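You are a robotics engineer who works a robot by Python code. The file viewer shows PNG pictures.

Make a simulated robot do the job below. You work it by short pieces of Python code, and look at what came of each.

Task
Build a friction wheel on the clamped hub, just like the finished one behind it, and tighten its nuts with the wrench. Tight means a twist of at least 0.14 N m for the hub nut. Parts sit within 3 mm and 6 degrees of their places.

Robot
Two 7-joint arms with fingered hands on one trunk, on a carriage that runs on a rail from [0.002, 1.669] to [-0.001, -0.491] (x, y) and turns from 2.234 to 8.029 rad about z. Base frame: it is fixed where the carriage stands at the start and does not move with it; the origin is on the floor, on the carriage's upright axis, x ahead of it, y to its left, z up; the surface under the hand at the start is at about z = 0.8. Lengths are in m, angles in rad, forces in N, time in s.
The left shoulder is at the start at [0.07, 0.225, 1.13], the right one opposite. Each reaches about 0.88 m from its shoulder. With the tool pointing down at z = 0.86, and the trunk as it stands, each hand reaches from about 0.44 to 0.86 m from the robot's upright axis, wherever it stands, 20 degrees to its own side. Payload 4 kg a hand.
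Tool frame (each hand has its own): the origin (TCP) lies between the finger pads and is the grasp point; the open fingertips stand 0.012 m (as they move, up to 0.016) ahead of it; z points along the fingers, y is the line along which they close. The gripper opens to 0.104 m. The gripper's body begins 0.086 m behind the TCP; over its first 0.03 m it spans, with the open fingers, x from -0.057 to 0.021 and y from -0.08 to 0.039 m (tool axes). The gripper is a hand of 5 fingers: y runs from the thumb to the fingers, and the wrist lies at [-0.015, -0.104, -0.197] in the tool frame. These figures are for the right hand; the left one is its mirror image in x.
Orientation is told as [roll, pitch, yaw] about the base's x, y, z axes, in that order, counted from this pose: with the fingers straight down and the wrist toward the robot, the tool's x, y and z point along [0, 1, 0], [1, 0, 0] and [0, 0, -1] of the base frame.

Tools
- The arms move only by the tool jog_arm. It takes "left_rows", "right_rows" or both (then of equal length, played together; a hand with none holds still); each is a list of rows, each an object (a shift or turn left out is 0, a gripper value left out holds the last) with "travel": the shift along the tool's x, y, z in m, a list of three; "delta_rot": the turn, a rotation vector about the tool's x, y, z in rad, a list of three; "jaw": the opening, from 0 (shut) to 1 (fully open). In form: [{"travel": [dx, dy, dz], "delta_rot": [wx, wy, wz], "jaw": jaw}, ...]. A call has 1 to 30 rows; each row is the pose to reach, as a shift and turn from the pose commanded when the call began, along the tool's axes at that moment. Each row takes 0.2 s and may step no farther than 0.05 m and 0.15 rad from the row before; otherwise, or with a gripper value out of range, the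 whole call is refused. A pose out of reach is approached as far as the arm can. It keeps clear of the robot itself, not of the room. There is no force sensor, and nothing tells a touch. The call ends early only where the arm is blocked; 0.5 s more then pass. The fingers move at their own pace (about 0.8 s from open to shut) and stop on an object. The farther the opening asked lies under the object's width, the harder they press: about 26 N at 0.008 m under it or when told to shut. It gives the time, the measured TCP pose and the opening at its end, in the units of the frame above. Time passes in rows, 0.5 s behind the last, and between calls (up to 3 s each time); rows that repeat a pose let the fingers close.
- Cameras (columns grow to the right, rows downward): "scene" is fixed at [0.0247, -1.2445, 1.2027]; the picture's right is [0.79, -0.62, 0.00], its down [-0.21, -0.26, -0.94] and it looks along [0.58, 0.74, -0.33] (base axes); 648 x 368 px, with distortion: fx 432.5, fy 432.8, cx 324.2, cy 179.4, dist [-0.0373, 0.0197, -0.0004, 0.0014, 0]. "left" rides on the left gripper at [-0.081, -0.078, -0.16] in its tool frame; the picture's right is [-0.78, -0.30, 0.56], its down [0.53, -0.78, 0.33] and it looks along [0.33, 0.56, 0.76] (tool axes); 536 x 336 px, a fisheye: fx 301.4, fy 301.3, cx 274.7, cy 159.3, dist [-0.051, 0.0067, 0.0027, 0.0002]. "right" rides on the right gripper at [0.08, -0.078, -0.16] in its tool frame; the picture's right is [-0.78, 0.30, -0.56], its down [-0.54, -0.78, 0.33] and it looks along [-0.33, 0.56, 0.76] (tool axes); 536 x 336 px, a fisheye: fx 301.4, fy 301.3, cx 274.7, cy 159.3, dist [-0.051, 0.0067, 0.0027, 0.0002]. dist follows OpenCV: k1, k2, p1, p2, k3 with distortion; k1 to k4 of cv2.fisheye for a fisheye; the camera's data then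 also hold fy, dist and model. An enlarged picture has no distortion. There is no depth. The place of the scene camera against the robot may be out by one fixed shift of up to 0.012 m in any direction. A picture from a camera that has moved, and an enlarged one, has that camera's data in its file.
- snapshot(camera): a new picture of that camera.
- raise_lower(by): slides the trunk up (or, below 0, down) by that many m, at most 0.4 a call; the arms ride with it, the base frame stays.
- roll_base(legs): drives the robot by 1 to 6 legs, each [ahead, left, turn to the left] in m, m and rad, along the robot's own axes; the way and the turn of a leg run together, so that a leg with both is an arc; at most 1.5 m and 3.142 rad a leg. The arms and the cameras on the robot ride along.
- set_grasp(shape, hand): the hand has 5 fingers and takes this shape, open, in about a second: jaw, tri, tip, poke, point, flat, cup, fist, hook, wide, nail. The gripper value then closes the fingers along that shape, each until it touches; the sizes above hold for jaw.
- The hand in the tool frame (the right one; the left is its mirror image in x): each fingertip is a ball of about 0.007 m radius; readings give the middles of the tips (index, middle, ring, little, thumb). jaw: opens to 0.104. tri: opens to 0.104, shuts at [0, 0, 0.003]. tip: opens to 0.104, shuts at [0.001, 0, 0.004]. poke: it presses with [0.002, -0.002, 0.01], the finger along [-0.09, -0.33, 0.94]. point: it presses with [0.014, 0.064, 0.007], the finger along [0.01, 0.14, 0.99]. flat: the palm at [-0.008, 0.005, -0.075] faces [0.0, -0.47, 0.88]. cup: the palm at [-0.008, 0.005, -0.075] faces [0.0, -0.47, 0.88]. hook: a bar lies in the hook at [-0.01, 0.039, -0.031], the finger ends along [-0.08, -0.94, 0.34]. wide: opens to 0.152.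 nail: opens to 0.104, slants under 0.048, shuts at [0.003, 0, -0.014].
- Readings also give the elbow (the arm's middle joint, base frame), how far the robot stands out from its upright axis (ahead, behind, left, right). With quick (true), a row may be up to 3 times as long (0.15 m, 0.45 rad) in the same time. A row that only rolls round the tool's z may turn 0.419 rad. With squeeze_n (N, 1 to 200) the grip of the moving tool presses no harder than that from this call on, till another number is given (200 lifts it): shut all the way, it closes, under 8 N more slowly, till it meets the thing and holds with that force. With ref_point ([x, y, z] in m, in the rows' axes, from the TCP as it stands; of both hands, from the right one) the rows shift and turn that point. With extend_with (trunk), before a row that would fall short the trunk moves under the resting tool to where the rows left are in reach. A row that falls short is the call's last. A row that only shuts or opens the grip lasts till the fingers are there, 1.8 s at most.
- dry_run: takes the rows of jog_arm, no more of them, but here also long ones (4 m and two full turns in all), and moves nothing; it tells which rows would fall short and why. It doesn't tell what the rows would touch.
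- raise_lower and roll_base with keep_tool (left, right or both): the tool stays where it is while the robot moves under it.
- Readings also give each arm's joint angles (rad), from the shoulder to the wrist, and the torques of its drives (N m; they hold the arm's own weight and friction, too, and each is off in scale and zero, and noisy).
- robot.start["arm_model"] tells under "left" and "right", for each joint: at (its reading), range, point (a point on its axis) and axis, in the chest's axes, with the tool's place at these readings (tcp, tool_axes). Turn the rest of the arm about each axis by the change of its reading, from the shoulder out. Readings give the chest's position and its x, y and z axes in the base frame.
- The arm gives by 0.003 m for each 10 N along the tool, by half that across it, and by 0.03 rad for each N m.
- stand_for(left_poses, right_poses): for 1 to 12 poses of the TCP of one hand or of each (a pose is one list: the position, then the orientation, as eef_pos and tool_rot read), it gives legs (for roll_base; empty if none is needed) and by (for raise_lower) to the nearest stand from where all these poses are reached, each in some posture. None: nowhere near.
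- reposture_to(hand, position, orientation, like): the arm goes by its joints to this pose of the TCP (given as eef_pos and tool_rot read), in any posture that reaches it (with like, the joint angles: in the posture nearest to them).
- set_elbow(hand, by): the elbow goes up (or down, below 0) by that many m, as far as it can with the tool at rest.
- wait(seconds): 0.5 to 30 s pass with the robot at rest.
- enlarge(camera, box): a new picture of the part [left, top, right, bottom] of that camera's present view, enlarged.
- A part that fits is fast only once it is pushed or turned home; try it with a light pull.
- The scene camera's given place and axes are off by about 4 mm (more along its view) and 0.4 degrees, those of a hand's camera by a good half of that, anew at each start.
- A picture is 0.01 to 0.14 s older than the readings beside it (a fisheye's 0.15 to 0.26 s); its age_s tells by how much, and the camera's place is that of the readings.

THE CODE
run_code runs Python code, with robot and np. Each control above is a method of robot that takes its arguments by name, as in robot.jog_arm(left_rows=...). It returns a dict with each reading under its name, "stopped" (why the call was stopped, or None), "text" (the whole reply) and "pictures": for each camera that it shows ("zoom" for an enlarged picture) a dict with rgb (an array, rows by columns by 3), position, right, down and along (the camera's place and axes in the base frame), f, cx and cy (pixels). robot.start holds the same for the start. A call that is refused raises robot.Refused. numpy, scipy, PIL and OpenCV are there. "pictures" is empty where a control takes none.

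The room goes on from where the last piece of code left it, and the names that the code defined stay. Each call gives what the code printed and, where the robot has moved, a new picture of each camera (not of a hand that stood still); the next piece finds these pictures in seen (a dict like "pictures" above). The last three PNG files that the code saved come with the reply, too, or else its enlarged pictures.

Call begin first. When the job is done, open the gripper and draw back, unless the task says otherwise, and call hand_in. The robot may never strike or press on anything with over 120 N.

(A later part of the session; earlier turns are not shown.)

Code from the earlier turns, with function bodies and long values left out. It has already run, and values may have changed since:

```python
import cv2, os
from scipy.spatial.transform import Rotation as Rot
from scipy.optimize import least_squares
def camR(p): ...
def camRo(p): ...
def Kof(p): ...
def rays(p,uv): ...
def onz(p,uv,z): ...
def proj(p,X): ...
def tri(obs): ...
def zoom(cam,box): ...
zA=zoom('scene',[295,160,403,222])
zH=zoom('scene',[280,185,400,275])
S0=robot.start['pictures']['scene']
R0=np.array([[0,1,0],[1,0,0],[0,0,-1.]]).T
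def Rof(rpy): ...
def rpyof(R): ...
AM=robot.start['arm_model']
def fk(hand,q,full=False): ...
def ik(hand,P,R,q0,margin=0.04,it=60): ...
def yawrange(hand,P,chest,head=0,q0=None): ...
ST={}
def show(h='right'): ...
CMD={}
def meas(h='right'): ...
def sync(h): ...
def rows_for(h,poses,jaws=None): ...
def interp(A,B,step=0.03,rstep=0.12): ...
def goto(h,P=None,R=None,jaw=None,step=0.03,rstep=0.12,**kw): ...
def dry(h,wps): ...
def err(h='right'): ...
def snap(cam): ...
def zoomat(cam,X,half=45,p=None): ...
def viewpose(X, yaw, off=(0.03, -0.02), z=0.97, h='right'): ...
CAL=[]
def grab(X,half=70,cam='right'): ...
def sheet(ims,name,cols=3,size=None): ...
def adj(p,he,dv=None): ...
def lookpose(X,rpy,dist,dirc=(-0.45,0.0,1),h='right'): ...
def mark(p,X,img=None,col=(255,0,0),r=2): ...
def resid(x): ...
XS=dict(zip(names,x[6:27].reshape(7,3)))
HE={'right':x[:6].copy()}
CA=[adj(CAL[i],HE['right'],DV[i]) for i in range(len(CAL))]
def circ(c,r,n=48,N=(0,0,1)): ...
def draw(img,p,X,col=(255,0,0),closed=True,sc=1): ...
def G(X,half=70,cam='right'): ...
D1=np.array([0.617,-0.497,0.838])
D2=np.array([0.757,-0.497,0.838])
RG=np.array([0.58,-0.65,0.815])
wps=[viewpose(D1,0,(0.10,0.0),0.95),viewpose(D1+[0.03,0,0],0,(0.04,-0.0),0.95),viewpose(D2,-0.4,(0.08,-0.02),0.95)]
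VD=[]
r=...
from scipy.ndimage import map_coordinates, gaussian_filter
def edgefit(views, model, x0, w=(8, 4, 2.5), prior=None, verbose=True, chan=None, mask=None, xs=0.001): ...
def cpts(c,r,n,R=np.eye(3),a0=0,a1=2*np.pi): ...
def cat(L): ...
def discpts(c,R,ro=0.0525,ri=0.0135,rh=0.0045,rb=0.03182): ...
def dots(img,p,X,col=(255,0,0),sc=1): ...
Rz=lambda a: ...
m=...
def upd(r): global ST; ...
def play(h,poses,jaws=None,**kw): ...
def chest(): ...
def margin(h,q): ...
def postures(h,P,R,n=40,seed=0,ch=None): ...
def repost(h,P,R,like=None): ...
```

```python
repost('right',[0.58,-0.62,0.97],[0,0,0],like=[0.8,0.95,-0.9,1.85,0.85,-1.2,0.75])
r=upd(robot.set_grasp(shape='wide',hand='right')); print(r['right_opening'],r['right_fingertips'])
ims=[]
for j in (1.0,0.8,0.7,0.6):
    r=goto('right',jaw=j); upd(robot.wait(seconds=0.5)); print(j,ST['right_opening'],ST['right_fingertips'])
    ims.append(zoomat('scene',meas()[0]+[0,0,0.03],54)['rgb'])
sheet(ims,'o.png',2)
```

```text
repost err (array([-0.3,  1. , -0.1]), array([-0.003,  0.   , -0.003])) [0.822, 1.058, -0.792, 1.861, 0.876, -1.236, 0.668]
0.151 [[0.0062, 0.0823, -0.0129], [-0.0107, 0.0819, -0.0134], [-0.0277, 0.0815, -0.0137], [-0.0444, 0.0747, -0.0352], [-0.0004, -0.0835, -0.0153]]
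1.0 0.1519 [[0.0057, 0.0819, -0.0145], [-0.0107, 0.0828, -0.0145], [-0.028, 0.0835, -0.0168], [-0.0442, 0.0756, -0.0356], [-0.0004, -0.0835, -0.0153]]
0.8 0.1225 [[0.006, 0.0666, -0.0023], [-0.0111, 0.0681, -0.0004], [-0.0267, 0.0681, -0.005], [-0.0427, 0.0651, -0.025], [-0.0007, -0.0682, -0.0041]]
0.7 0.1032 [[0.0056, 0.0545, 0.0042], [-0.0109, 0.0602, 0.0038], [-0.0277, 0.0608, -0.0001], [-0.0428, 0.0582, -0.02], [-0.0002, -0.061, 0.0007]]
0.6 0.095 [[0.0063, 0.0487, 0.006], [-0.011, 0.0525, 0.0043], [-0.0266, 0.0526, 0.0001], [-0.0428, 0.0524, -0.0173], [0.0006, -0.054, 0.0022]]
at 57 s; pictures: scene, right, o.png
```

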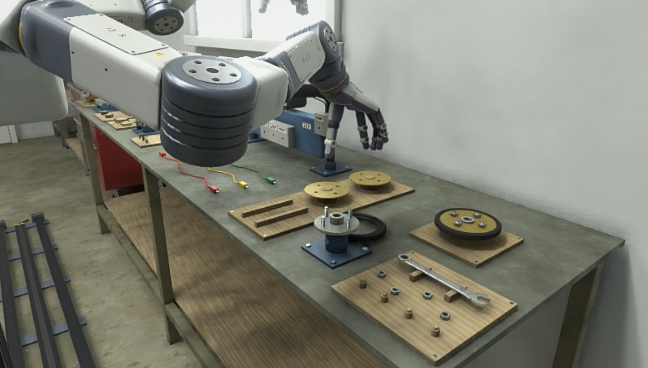

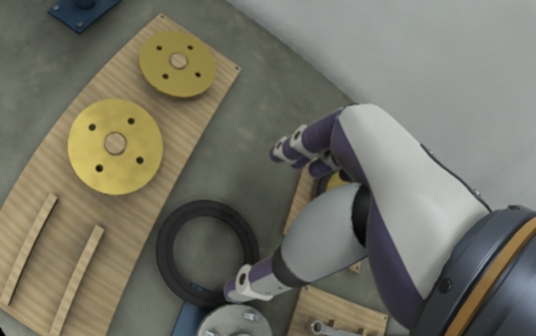

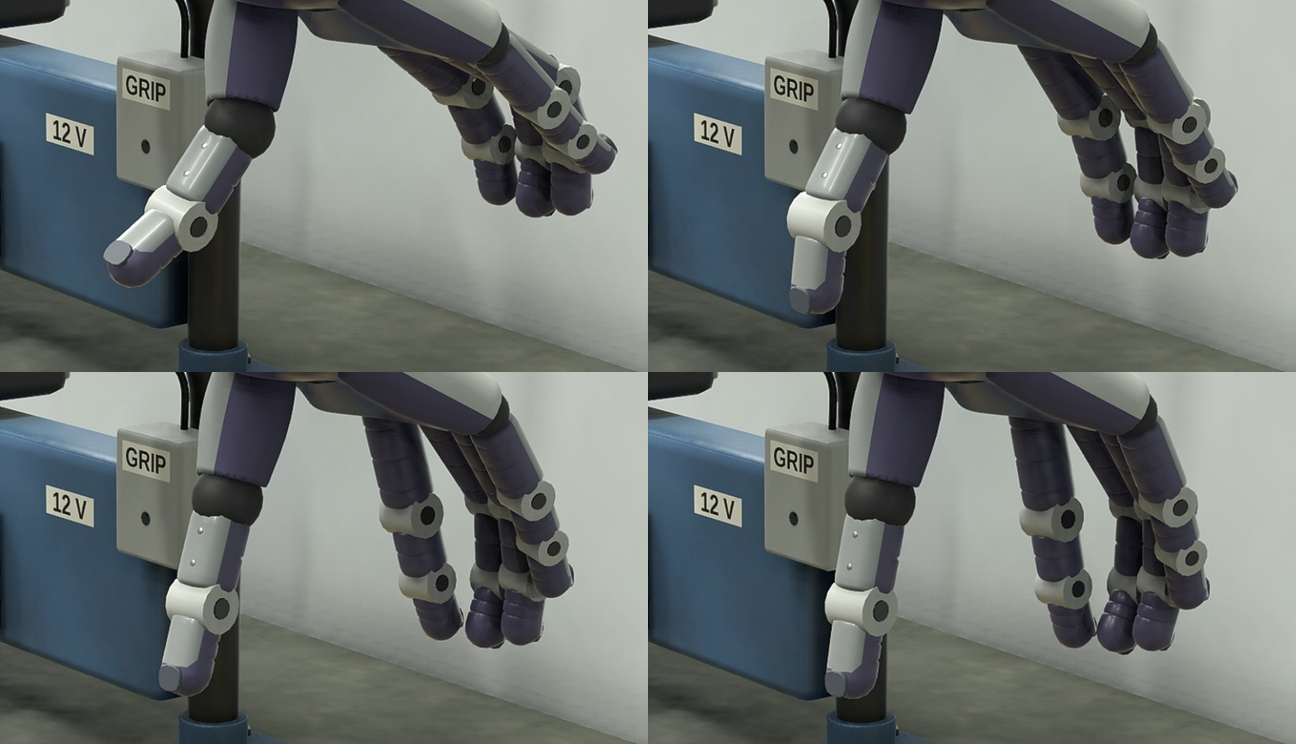

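```python
for k,nm in enumerate(('D1f','D2f')):
    for j in range(3):
        m=lambda x,p:discpts(x[:3],Rz(x[3]),0.053,0.0133,0.0042)
        c0=[0.617,-0.496,0.834,0] if k==0 else [0.757,-0.496,0.834,0]
        print(nm,edgefit([VD[j][k]],m,c0,w=(12,6,3),verbose=False))
SOBS=[(zH,XS['A'],(267,92)),(zH,XS['B'],(366,97)),(zH,XS['C'],(359,139)),(zH,XS['D'],(254,133)),(zH,XS['NL'],(192,245)),(zH,XS['NR'],(297,314)),(zH,XS['FR'],(428,261))]
def fitscene(extra=()):
    def f(x):
        o=[(proj(adj(p,x),X)[0]-uv)/1.0 for p,X,uv in SOBS]+[(proj(adj(p,x),X)[0]-uv)/w for p,X,uv,w in extra]
        return np.r_[np.concatenate(o),x[:3]/0.009,x[3:]/0.007]
    s=least_squares(f,np.zeros(6),x_scale=1e-3); print(s.x,s.fun.round(1)); return s.x
HE['scene']=fitscene()
for uv in ([(142,152),(254,157),(242,198),(126,192)],[(399,85),(503,90),(502,125),(394,119)]):
    H=onz(adj(zA,HE['scene']),uv,0.834); print(H.mean(0),np.linalg.norm(H-H.mean(0),axis=1))
VR=G(RG,60)
```

```text
D1f [ 0.6162 -0.4965  0.8342  0.0001]
D1f [ 0.6172 -0.4953  0.8345 -0.003 ]
D1f [ 0.6186 -0.4965  0.8346  0.0015]
D2f [ 0.7557 -0.4964  0.8336  0.0002]
D2f [ 0.7564 -0.4956  0.8343 -0.0031]
D2f [ 0.7578 -0.4964  0.8341  0.0016]
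[-0.0005  0.003   0.0021 -0.0046 -0.0006 -0.006 ] [-0.3 -0.8 -0.2  0.2  0.   0.4  0.3 -0.3  0.5  1.4 -0.4 -0.5 -0.1 -0.3 -0.1  0.3  0.2 -0.7 -0.1 -0.9]
[ 0.6172 -0.4975  0.834 ] [0.0316 0.0321 0.0318 0.0318]
[ 0.7559 -0.4987  0.834 ] [0.0316 0.0315 0.0319 0.0312]
at 57 s; pictures: 125_zoom.png
```

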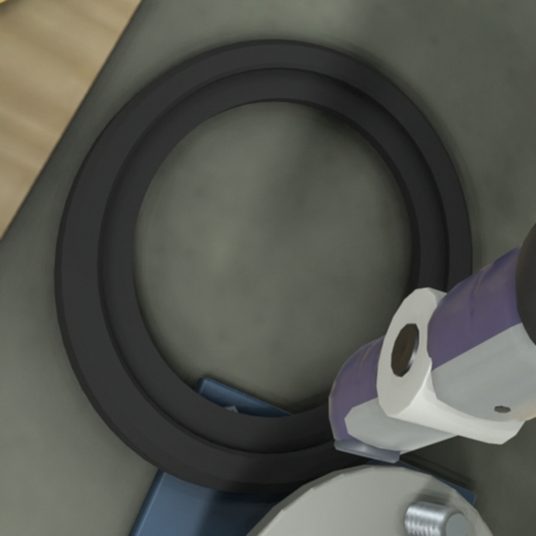

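```python
D1=np.array([0.617,-0.4963,0.8343]); D2=np.array([0.7566,-0.4963,0.834])
SOBS+=[(zA,D1+0.03182*np.array(d),uv) for d,uv in zip([(0,1,0),(1,0,0),(0,-1,0),(-1,0,0)],[(142,152),(254,157),(242,198),(126,192)])]
SOBS+=[(zA,D2+0.03182*np.array(d),uv) for d,uv in zip([(0,1,0),(1,0,0),(0,-1,0),(-1,0,0)],[(399,85),(503,90),(502,125),(394,119)])]
HE['scene']=fitscene()
def boost(im,g=0.5): return (255*np.clip(im/110.,0,1)**0.8).astype(np.uint8)
zS=adj(zoom('scene',[325,200,400,245]),HE['scene'])
print(onz(VR,[(55,280),(472,260),(275,40),(250,492),(99,270),(447,250),(275,68),(260,455),(134,260),(413,240),(275,100),(265,417)],0.817))
sheet([cv2.resize(boost(v['rgb']),None,fx=1.3,fy=1.3) for v in (VR,CA[4],CA[7],zS)],'o.png',2)
```

```text
[ 0.0021  0.0047  0.0016 -0.0024 -0.004  -0.0064] [-0.  -0.7  0.   0.3 -0.2  0.3  0.3 -0.4  0.7  1.5 -0.6 -0.6  0.1 -0.1  0.2 -0.2 -0.6  0.2 -0.  -0.3  0.2 -0.1 -0.2  0.1  0.1 -0.2  0.3 -0.3 -0.1  0.6  0.2
  0.5  0.2 -0.3 -0.6 -0.9]
[[ 0.5409 -0.5934  0.817 ]
 [ 0.5947 -0.7067  0.817 ]
 [ 0.6264 -0.6174  0.817 ]
 [ 0.5134 -0.6653  0.817 ]
 [ 0.5473 -0.6022  0.817 ]
 [ 0.5938 -0.6971  0.817 ]
 [ 0.6186 -0.6212  0.817 ]
 [ 0.5222 -0.664   0.817 ]
 [ 0.553  -0.6093  0.817 ]
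 [ 0.5917 -0.6848  0.817 ]
 [ 0.6098 -0.6255  0.817 ]
 [ 0.531  -0.6612  0.817 ]]
at 57 s; pictures: o.png
```

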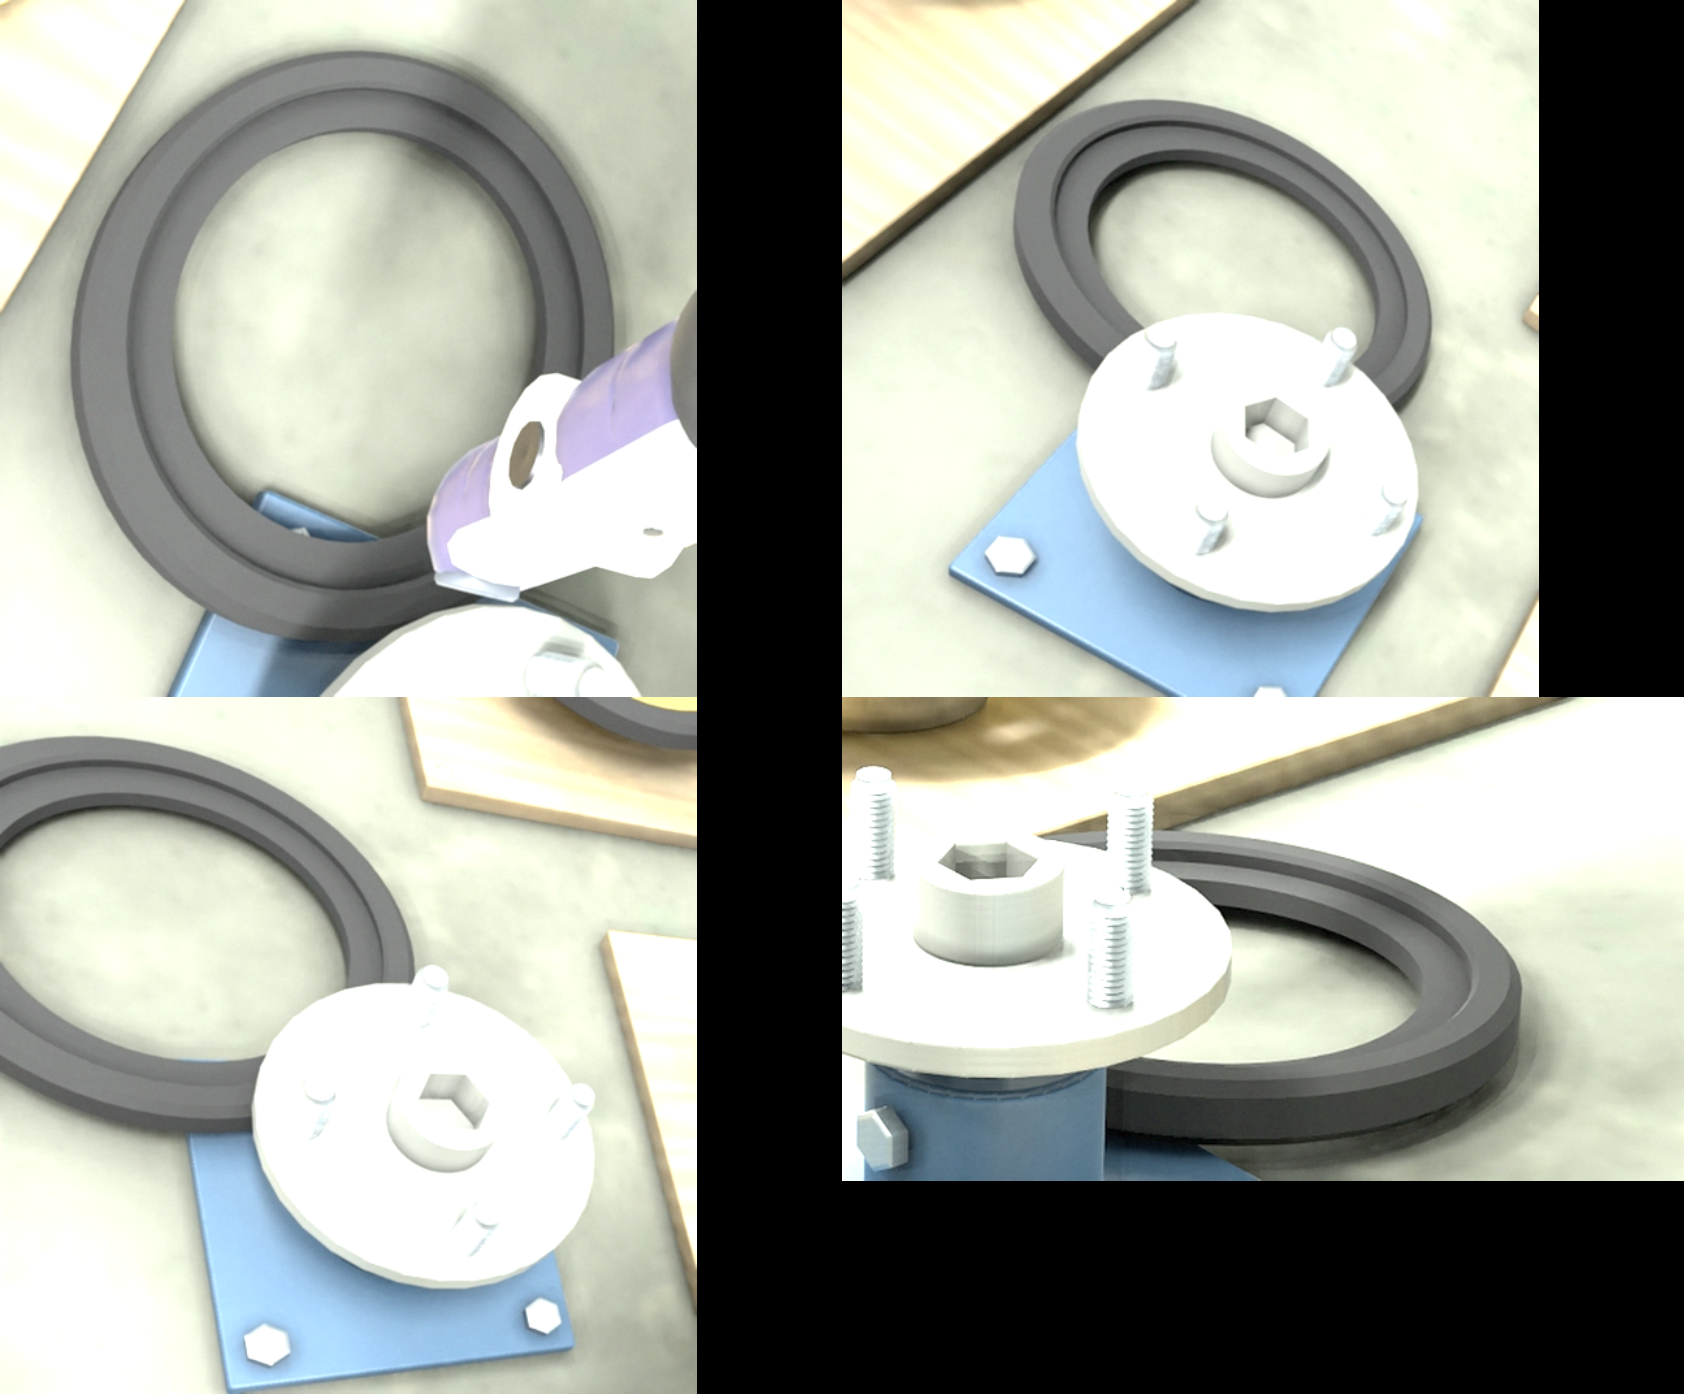

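```python
TC=[]
for c_ in CAL[1:]+[v[0] for v in []]:
    P,R=c_['tcp']; a=adj(c_,HE['right']); TC.append(np.r_[R.T@(a['position']-P),Rot.from_matrix(R.T@camRo(a)).as_rotvec()])
TC=np.array(TC); print(TC.mean(0),TC.std(0)); TCM={'right':TC.mean(0)}
def intool(p,h='right'):
    q=dict(p); q['position']=TCM[h][:3]; q['right'],q['down'],q['along']=Rot.from_rotvec(TCM[h][3:]).as_matrix().T; return q
def atpose(p,P,R,h='right'):
    q=dict(p); q['position']=P+R@TCM[h][:3]; q['right'],q['down'],q['along']=(R@Rot.from_rotvec(TCM[h][3:]).as_matrix()).T; return q
def settle(t=0.5): return upd(robot.wait(seconds=t))
goto('right',jaw=0.82)
Rg=Rof([0,0,0]); Pg=np.array([D1[0],D1[1]+0.005,0.8323])
goto('right',Pg+[0,0,0.08],Rg); goto('right',Pg+[0,0,0.025],Rg,step=0.015); settle(); show(); print(err(),ST['right_fingertips'])
v=G(D1,110); vt=intool(v)
def fitdisc(p,c,R,w=(12,6,3),prior=None,mask=None):
    m=lambda x,p:discpts(x[:3],Rot.from_rotvec(x[3:]).as_matrix()@R,0.053,0.0133,0.0042)
    x=edgefit([p],m,np.r_[c,0,0,0],w=w,prior=prior,mask=mask); return x[:3],Rot.from_rotvec(x[3:]).as_matrix()@R
P,R=meas(); c,Rd=fitdisc(vt,R.T@(D1-P),R.T); print('disc in tool',c,Rot.from_matrix(Rd@R0).as_rotvec(),'expected',R.T@(D1-P))
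sheet([dots(v['rgb'].copy(),vt,discpts(c,Rd,0.053,0.0133,0.0042)[0]),zoomat('scene',D1+[0,0,0.02],54)['rgb']],'o.png',2)
```

```text
[ 0.0807 -0.0787 -0.1588 -0.6746  0.6677  2.5064] [0.0009 0.0009 0.0008 0.0018 0.0015 0.0009]
right pos [0.6155, -0.4915, 0.8569] rot [-0.003, 0.0, -0.003] open 0.1197 q [0.773, 0.677, -0.963, 1.663, 0.513, -1.199, 0.845] t 65.7
(array([-1.5, -0.2, -0.4]), array([-0.003,  0.   , -0.003])) [[0.0061, 0.0693, -0.0024], [-0.0111, 0.0699, -0.002], [-0.0267, 0.0689, -0.0064], [-0.0428, 0.0657, -0.0262], [0.0002, -0.0702, -0.0043]]
n 169 med 0.28 inl 0.83
disc in tool [-0.0039  0.0022  0.0211] [ 0.0033  0.0002 -0.0027] expected [-0.0047  0.0015  0.0226]
at 66 s; pictures: scene, right, o.png
```

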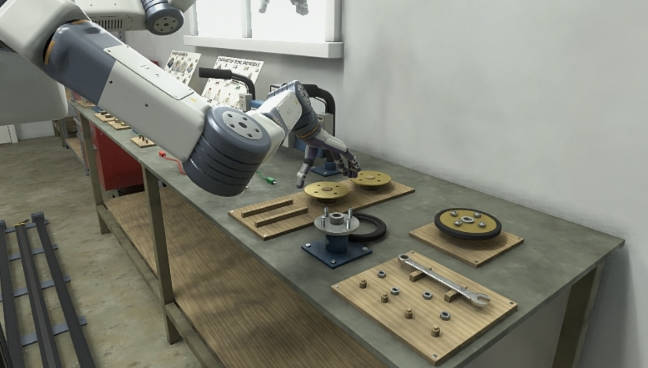

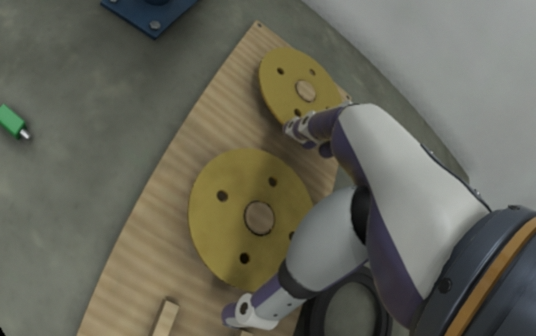

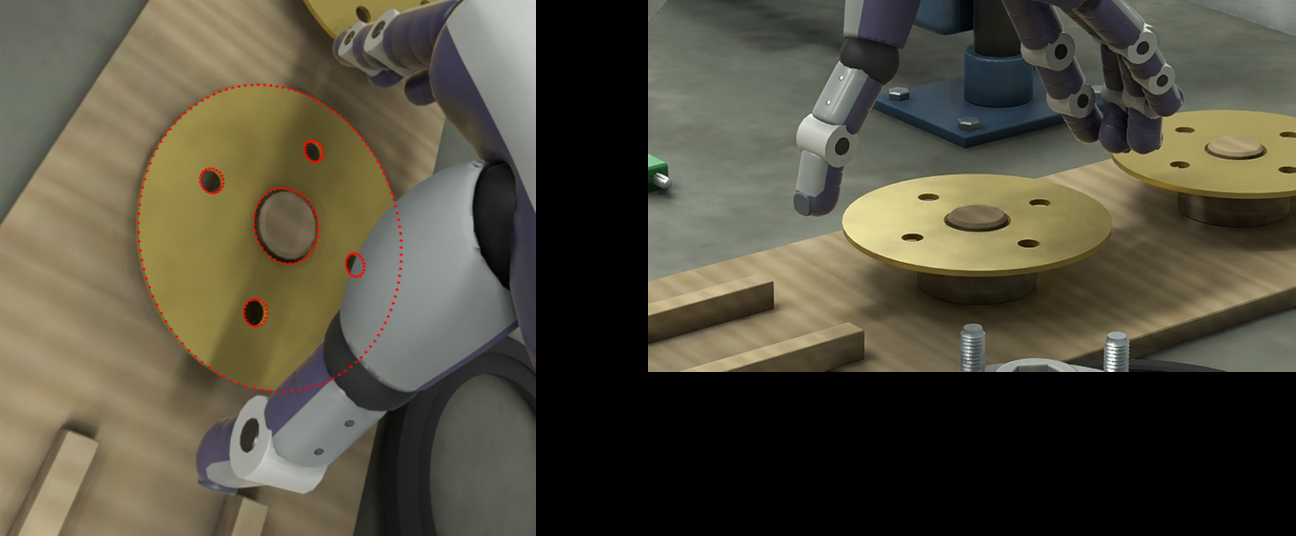

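```python
goto('right',CMD['right'][0]+[0.002,0,-0.0232],step=0.008); settle(); print(err())
r=goto('right',jaw=0.0,squeeze_n=12); settle(1.0); show(); print(ST['right_fingertips'])
v=G(D1,110); vt=intool(v); P,R=meas(); c,Rd=fitdisc(vt,R.T@(D1-P),R.T); print('disc in tool',c,Rot.from_matrix(Rd@R0).as_rotvec(),'expected',R.T@(D1-P))
sheet([dots(v['rgb'].copy(),vt,discpts(c,Rd,0.053,0.0133,0.0042)[0]),zoomat('scene',D1+[0,0,0.02],54)['rgb']],'o.png',2)
```

```text
(array([ 0.1,  0.9, -0.4]), array([-0.003,  0.   , -0.003]))
right pos [0.6206, -0.4901, 0.8369] rot [-0.001, 0.0, -0.003] open 0.0989 q [0.77, 0.663, -0.997, 1.611, 0.499, -1.145, 0.853] t 69.6
[[0.0058, 0.0549, 0.0042], [-0.0112, 0.0541, 0.004], [-0.0279, 0.0527, 0.0012], [-0.0421, 0.0469, -0.0138], [0.0004, -0.0612, 0.0016]]
n 155 med 0.26 inl 0.81
disc in tool [-0.0052 -0.0034  0.0009] [-0.0115 -0.0076  0.0028] expected [-0.0062 -0.0036  0.0026]
at 70 s; pictures: scene, right, o.png
```

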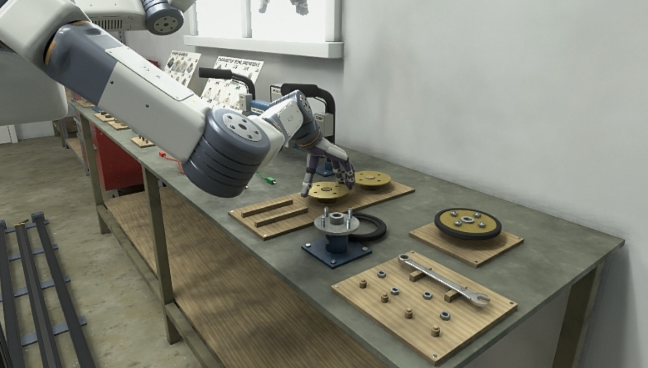

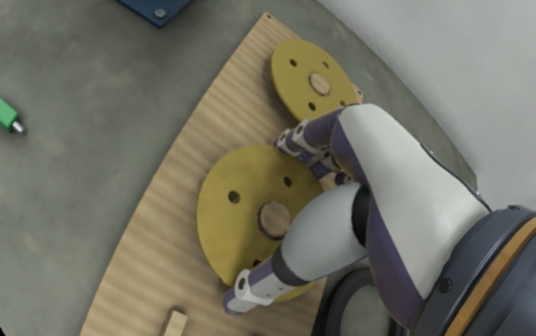

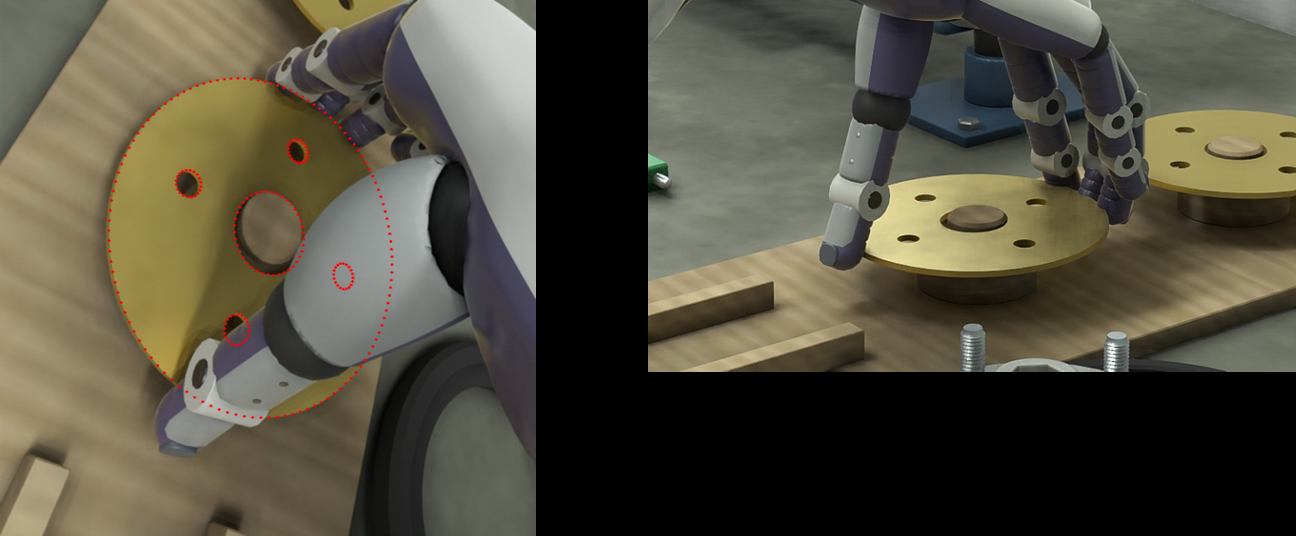

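```python
goto('right',CMD['right'][0]+[0.003,0,0.003],step=0.002); settle(); print(err(),ST['right_fingertips'])
goto('right',CMD['right'][0]+[0,0,0.012],step=0.002); settle(); print(err(),ST['right_fingertips'])
def discinhand(c,Rd,half=110):
    P,R=meas(); v=G(P+R@c,half); vt=intool(v); c,Rd=fitdisc(vt,c,Rd); print('disc in tool',c,Rot.from_matrix(Rd@R0).as_rotvec()); return c,Rd,v
c,Rd,v=discinhand(c,Rd)
sheet([dots(v['rgb'].copy(),intool(v),discpts(c,Rd,0.053,0.0133,0.0042)[0]),zoomat('scene',D1+[0,0,0.02],54)['rgb']],'o.png',2)
```

```text
(array([-1.7, -0.3, -1. ]), array([-0.001,  0.   , -0.003])) [[0.0063, 0.0543, 0.0036], [-0.0112, 0.0541, 0.004], [-0.0267, 0.0515, 0.0009], [-0.0425, 0.0476, -0.0154], [0.0004, -0.0612, 0.0016]]
(array([ 0.3,  1.9, -0.1]), array([-0.003,  0.   , -0.003])) [[0.0064, 0.023, 0.0046], [-0.0114, 0.0274, 0.0035], [-0.0285, 0.0397, 0.0007], [-0.0438, 0.0303, -0.0124], [0.0006, -0.0245, 0.0023]]
n 61 med 0.94 inl 0.56
disc in tool [-0.0057 -0.0039  0.0003] [-0.0259  0.057  -0.0781]
at 74 s; pictures: scene, right, o.png
```

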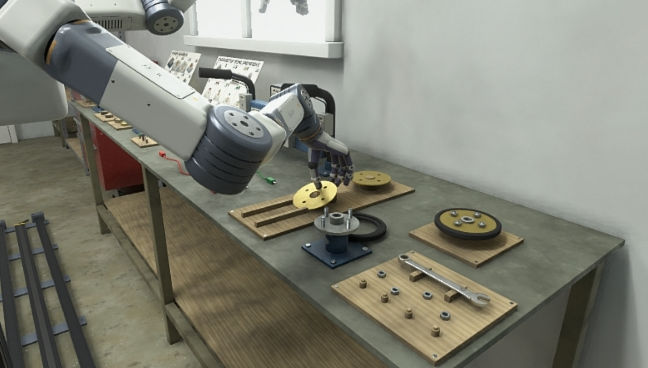

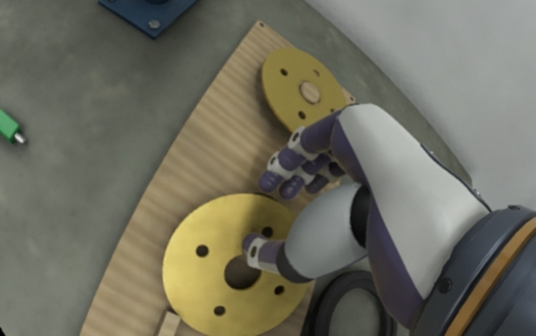

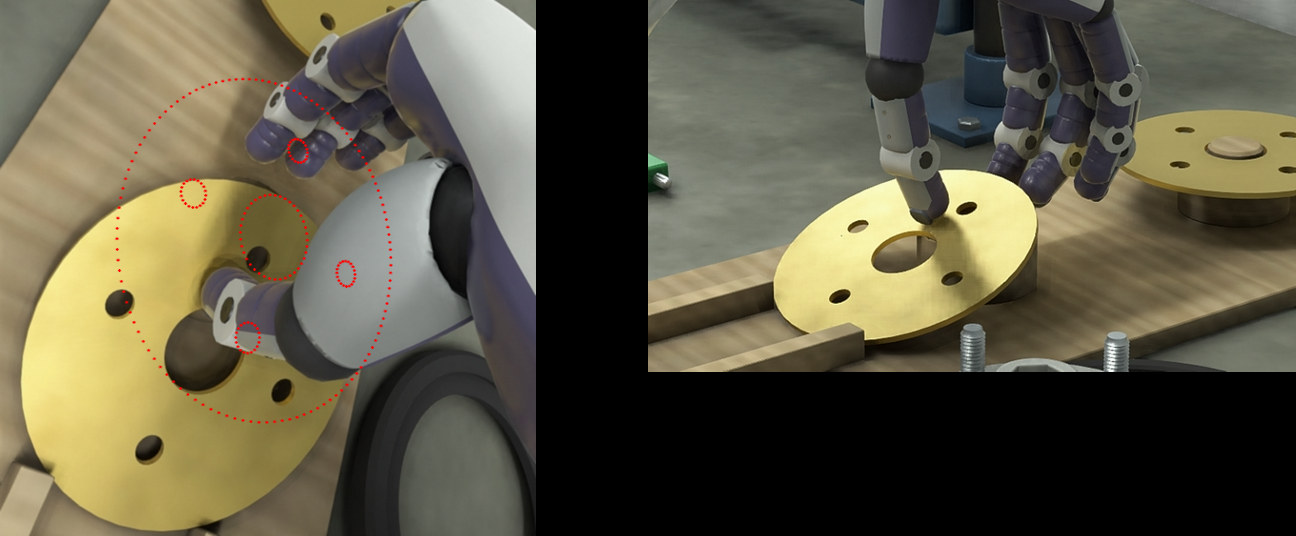

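```python
goto('right',CMD['right'][0]+[0,0,0.05],step=0.01); goto('right',jaw=0.85); settle()
P,R=viewpose(D1+[-0.03,0,0],0,(0.09,0),0.93); goto('right',P,R); settle(1)
v=G(D1+[-0.03,0,-0.01],80); zs=adj(zoomat('scene',D1+[-0.03,0,0],54),HE['scene'])
sheet([v['rgb'],zs['rgb']],'o.png',2)
```

```text
at 80 s; pictures: scene, right, o.png
```

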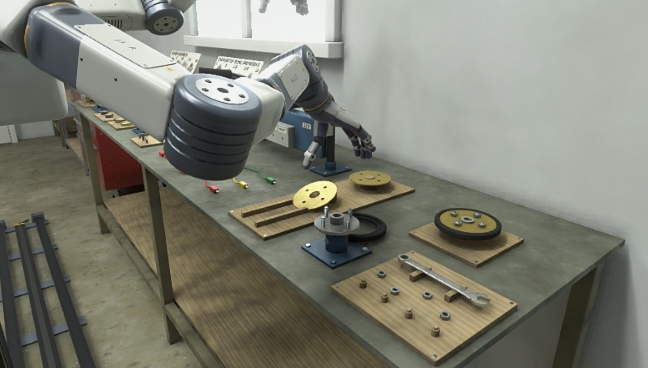

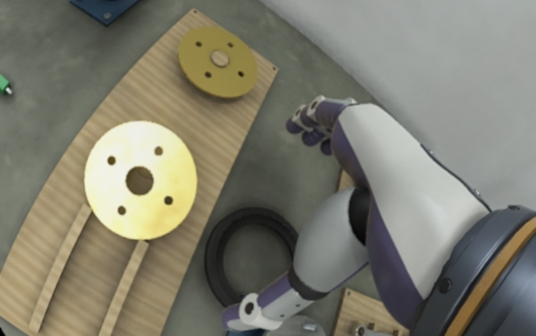

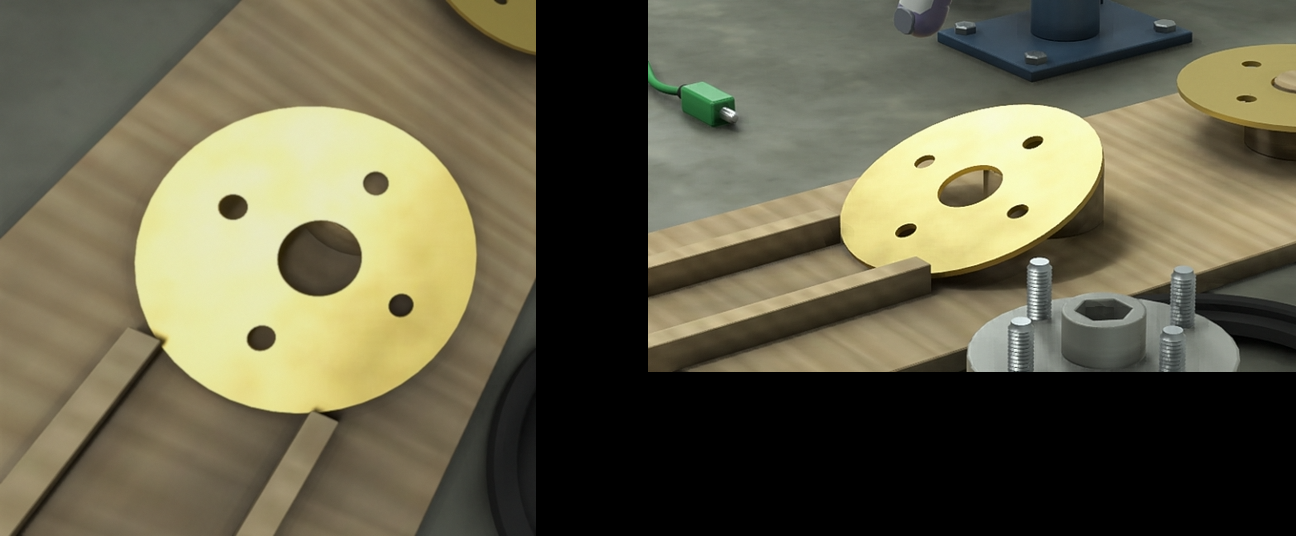

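```python
hs=[((233,206),(925-648,161)),((376,183),(1033-648,142)),((401,305),(1018-648,211)),((261,337),(906-648,230))]
H=np.array([tri([(v,a),(zs,b)])[0] for a,b in hs]); print(H)
c=H.mean(0); ex=H[1]-H[3]; ey=H[0]-H[2]; ez=np.cross(ex,ey); ez/=np.linalg.norm(ez); ex/=np.linalg.norm(ex); Rd=np.c_[ex,np.cross(ez,ex),ez]
c1,Rd1=fitdisc(v,c,Rd); print(c1,Rd1[:,2],Rot.from_matrix(Rd1).as_euler('xyz'))
c2,Rd2=fitdisc(zs,c,Rd); print(c2,Rd2[:,2],Rot.from_matrix(Rd2).as_euler('xyz'))
print('rail',tri([(v,(316,410)),(zs,(916-648,258))]),tri([(v,(338,421)),(zs,(930-648,264))]))
zb=adj(zH,HE['scene'])
print('board pin',onz(zb,(14,207),0.808),onz(zb,(619,14),0.808), 'boardedge',onz(VR,[(139,0),(0,235)],0.808))
```

```text
[[ 0.5833 -0.4634  0.8288]
 [ 0.6115 -0.4967  0.8404]
 [ 0.5805 -0.5274  0.8288]
 [ 0.5522 -0.4941  0.8171]]
n 239 med 0.24 inl 1.0
[ 0.5812 -0.4954  0.8305] [-0.3615  0.0154  0.9322] [-0.0006 -0.3703 -0.041 ]
n 234 med 0.24 inl 0.99
[ 0.5794 -0.4982  0.8302] [-0.3636  0.013   0.9315] [ 0.0011 -0.3724 -0.0387]
rail (array([ 0.538 , -0.5215,  0.8186]), [0.0005, 0.0005]) (array([ 0.538 , -0.5298,  0.819 ]), [0.0001, 0.0001])
board pin [ 0.4048 -0.5694  0.808 ] [ 0.8348 -0.5684  0.808 ] boardedge [[ 0.6199 -0.5771  0.808 ]
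 [ 0.5465 -0.5768  0.808 ]]
at 80 s; pictures: none, as the robot has not moved
```

```python
Dc=np.array([0.5806,-0.4962,0.8303]); n=np.array([-0.362,0.0145,0.932]); n/=np.linalg.norm(n)
yt=np.cross([0,0,1],n); yt/=np.linalg.norm(yt); yt*=np.sign(yt[1]); Rg=np.c_[np.cross(yt,-n),yt,-n]
Pg=Dc-Rg@np.array([-0.004,-0.003,-0.0075]); print(Pg,rpyof(Rg))
for t in ([0.006,0.058,0.004],[-0.011,0.058,0.004],[-0.028,0.052,0.001],[0,-0.061,0.002]): print(Pg+Rg@t-[0,0,0.007])
print(dry('right',[(Pg+n*0.1,Rg),(Pg,Rg),(Pg+[0,0,0.1],Rg),(np.array([0.488,-0.69,0.93]),Rof([0,0,0]))]))
goto('right',Pg+n*0.1,Rg,jaw=0.84); goto('right',Pg+n*0.035,Rg,step=0.015); settle(); show(); print(err())
P,R=meas(); c,Rd,v=discinhand(R.T@(Dc-P),R.T@Rd1); print('expected',R.T@(Dc-P),Rd[:,2])
sheet([dots(v['rgb'].copy(),intool(v),discpts(c,Rd,0.053,0.0133,0.0042)[0]),zoomat('scene',Dc+[0,0,0.02],54)['rgb']],'o.png',2)
```

```text
[ 0.5797 -0.4932  0.8219] [-0.3707  0.      1.5308]
[ 0.5779 -0.435   0.809 ]
[ 0.5937 -0.4357  0.8151]
[ 0.6082 -0.4423  0.8241]
[ 0.578  -0.5541  0.813 ]
every row is in reach
right fingertips at the last pose, as now bent (base frame): [[0.559, -0.684, 0.935], [0.56, -0.701, 0.934], [0.56, -0.717, 0.938], [0.556, -0.733, 0.957], [0.416, -0.69, 0.936]]
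right pos [0.5664, -0.4929, 0.8535] rot [-0.374, 0.0, 1.531] open 0.1276 q [0.813, 0.895, -1.061, 1.639, 1.51, -0.841, -1.182] t 85.2
(array([-0.6392, -0.2456, -0.9823]), array([-0.0001, -0.0032,  0.0002]))
n 192 med 0.25 inl 0.92
disc in tool [-0.0037 -0.0042  0.0279] [0.0014 0.0015 1.5703]
expected [-0.0049 -0.0027  0.0268] [-0.0019 -0.0001 -1.    ]
at 85 s; pictures: scene, right, o.png
```

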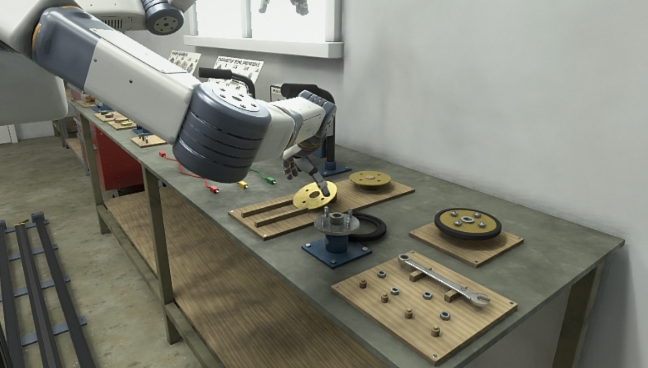

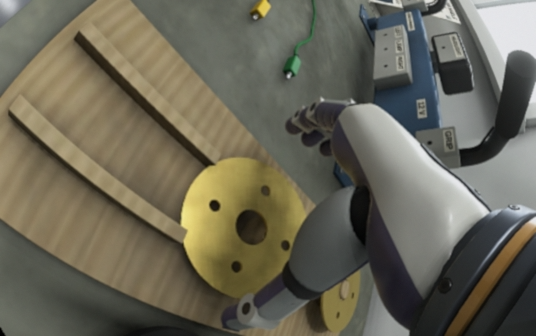

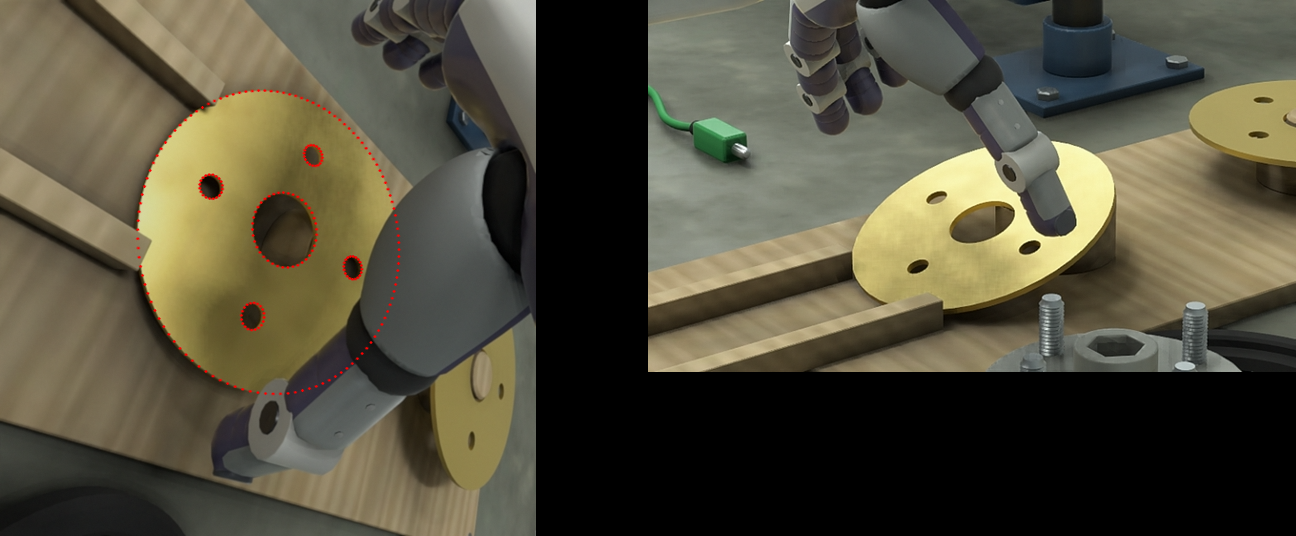

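```python
goto('right',CMD['right'][0]-n*0.0345+Rg@np.array([0,-0.001,0]),step=0.007); settle(); print(err())
goto('right',jaw=0.77); print(ST['right_fingertips'])
r=goto('right',jaw=0.0,squeeze_n=12); settle(1.0); show(); print(err(),ST['right_fingertips'])
c,Rd,v=discinhand(c-[0,0,0.034],Rd); print(Rd[:,2])
sheet([dots(v['rgb'].copy(),intool(v),discpts(c,Rd,0.053,0.0133,0.0042)[0]),zoomat('scene',Dc+[0,0,0.02],54)['rgb']],'o.png',2)
```

```text
(array([-1.789 , -0.2461, -0.2264]), array([-0.0001, -0.0032,  0.0002]))
[[0.0063, 0.0666, -0.0007], [-0.0113, 0.0654, 0.0002], [-0.0268, 0.066, -0.0047], [-0.0428, 0.0634, -0.0245], [0.001, -0.0693, -0.0021]]
right pos [0.5783, -0.4947, 0.8224] rot [-0.374, 0.0, 1.531] open 0.0974 q [0.784, 0.841, -1.063, 1.532, 1.527, -0.815, -1.274] t 90.7
(array([-1.189 , -0.5461,  0.0736]), array([-0.0001, -0.0032,  0.0002])) [[0.0058, 0.0581, 0.0031], [-0.0107, 0.0561, 0.0043], [-0.0278, 0.0541, 0.0002], [-0.0426, 0.0519, -0.0157], [-0.0004, -0.0602, 0.0006]]
n 149 med 0.28 inl 0.83
disc in tool [-0.006  -0.0007 -0.005 ] [ 0.013  -0.0168  1.6025]
[ 0.0021  0.0189 -0.9998]
at 91 s; pictures: scene, right, o.png
```

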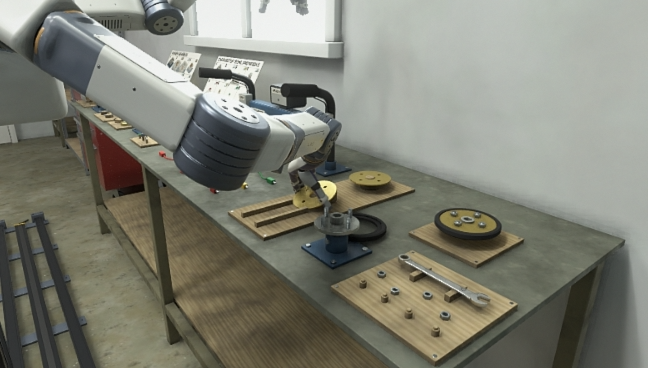

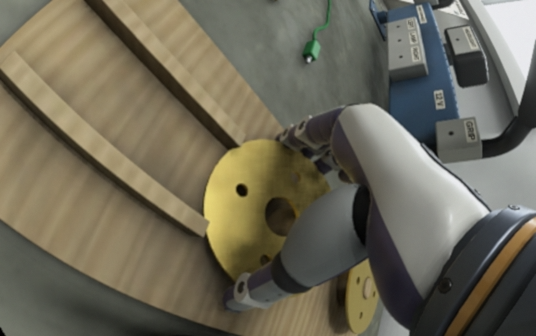

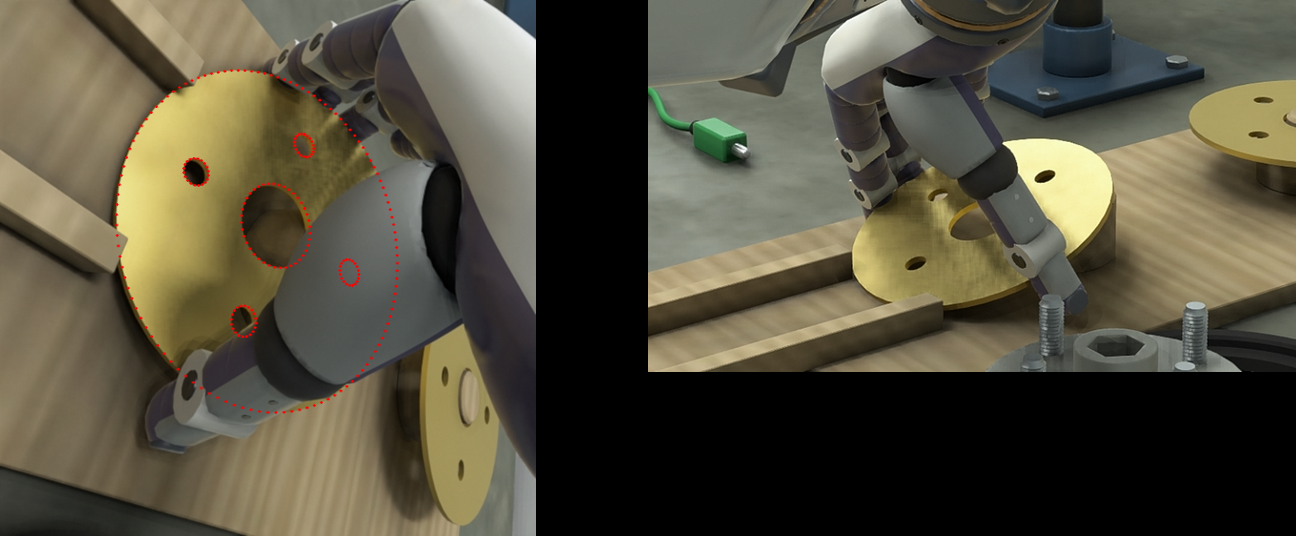

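```python
goto('right',CMD['right'][0]+[0.002,0,0.006],step=0.002); settle(); print(err(),ST['right_fingertips'])
c,Rd,v=discinhand(c,Rd); print(Rd[:,2])
settle(2); print(ST['right_fingertips']); c,Rd,v=discinhand(c,Rd); print(Rd[:,2])
sheet([dots(v['rgb'].copy(),intool(v),discpts(c,Rd,0.053,0.0133,0.0042)[0]),zoomat('scene',Dc+[0,0,0.02],54)['rgb']],'o.png',2)
```

```text
(array([-0.489 ,  0.5539, -0.5264]), array([-0.0001, -0.0032, -0.0018])) [[0.0056, 0.0567, 0.0029], [-0.0107, 0.0561, 0.0043], [-0.0278, 0.0532, 0.0013], [-0.0426, 0.0519, -0.0157], [0.0, -0.0587, 0.0021]]
n 166 med 0.3 inl 0.81
disc in tool [-0.0053 -0.0016 -0.0012] [-0.0526  0.0279  1.6124]
[ 0.0167 -0.0506 -0.9986]
[[0.0056, 0.0567, 0.0029], [-0.0107, 0.0561, 0.0043], [-0.0278, 0.0532, 0.0013], [-0.0426, 0.0519, -0.0157], [0.0, -0.0587, 0.0021]]
n 160 med 0.26 inl 0.82
disc in tool [-0.0053 -0.0016 -0.0012] [-0.054   0.0289  1.611 ]
[ 0.0169 -0.0521 -0.9985]
at 94 s; pictures: scene, right, o.png
```

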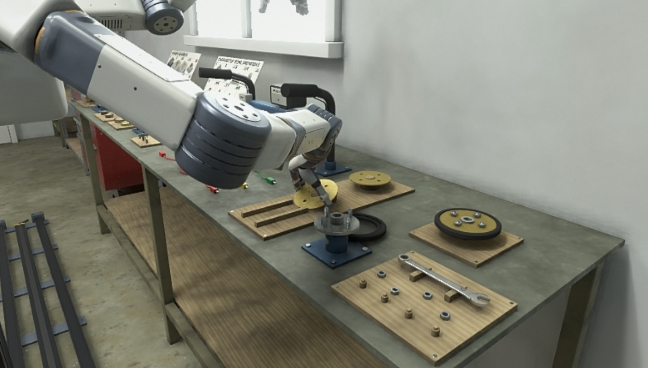

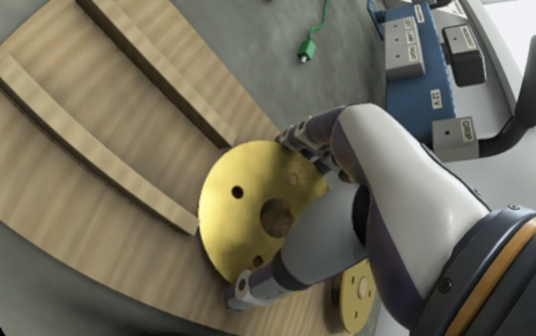

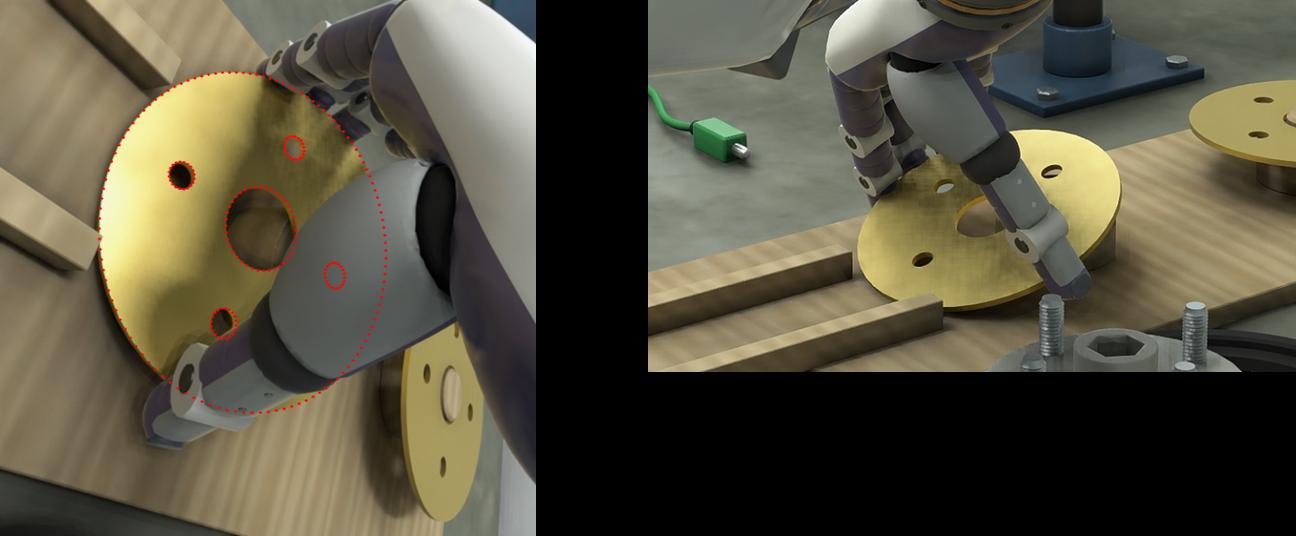

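```python
goto('right',CMD['right'][0]-[0.001,0,0.002],step=0.002)
goto('right',jaw=0.72); goto('right',jaw=0.84); 
goto('right',CMD['right'][0]+n*0.05,step=0.01); goto('right',CMD['right'][0]+[0,0,0.10])
SC=np.array(S0['position'])
Pv=np.array([0.47,-0.80,1.0]); xt=Pv-SC; xt/=np.linalg.norm(xt); yt=np.cross(xt,[0,0,1]); yt/=np.linalg.norm(yt); Rv=np.c_[xt,yt,np.cross(xt,yt)]
print(rpyof(Rv)); print(dry('right',[(Pv,Rv)]))
goto('right',Pv,Rv); settle()
ims=[]
for j in (0.82,0.7):
    goto('right',jaw=j); settle(); print(ST['right_opening'],ST['right_fingertips'])
    z=adj(zoomat('scene',Pv-Rv[:,2]*0.02,64),HE['scene']); P,R=meas()
    im=z['rgb'].copy()
    for t in ST['right_fingertips']: draw(im,z,circ(P+R@t,0.007,24,xt))
    ims.append(cv2.resize(im,None,fx=2,fy=2,interpolation=cv2.INTER_CUBIC))
sheet(ims,'o.png',1)
```

```text
[-0.3117  0.     -0.7863]
every row is in reach
right fingertips at the last pose, as now bent (base frame): [[0.525, -0.845, 1.002], [0.513, -0.857, 1.006], [0.503, -0.867, 1.015], [0.495, -0.871, 1.039], [0.421, -0.749, 1.005]]
0.1244 [[0.0062, 0.0699, -0.0037], [-0.0102, 0.07, -0.0013], [-0.027, 0.0688, -0.0063], [-0.0427, 0.0672, -0.0258], [-0.0003, -0.0692, -0.0042]]
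0.1042 [[0.0059, 0.0558, 0.0042], [-0.012, 0.0607, 0.0031], [-0.027, 0.0604, -0.0017], [-0.0429, 0.0594, -0.02], [0.0003, -0.0607, 0.0005]]
at 109 s; pictures: scene, right, o.png
```

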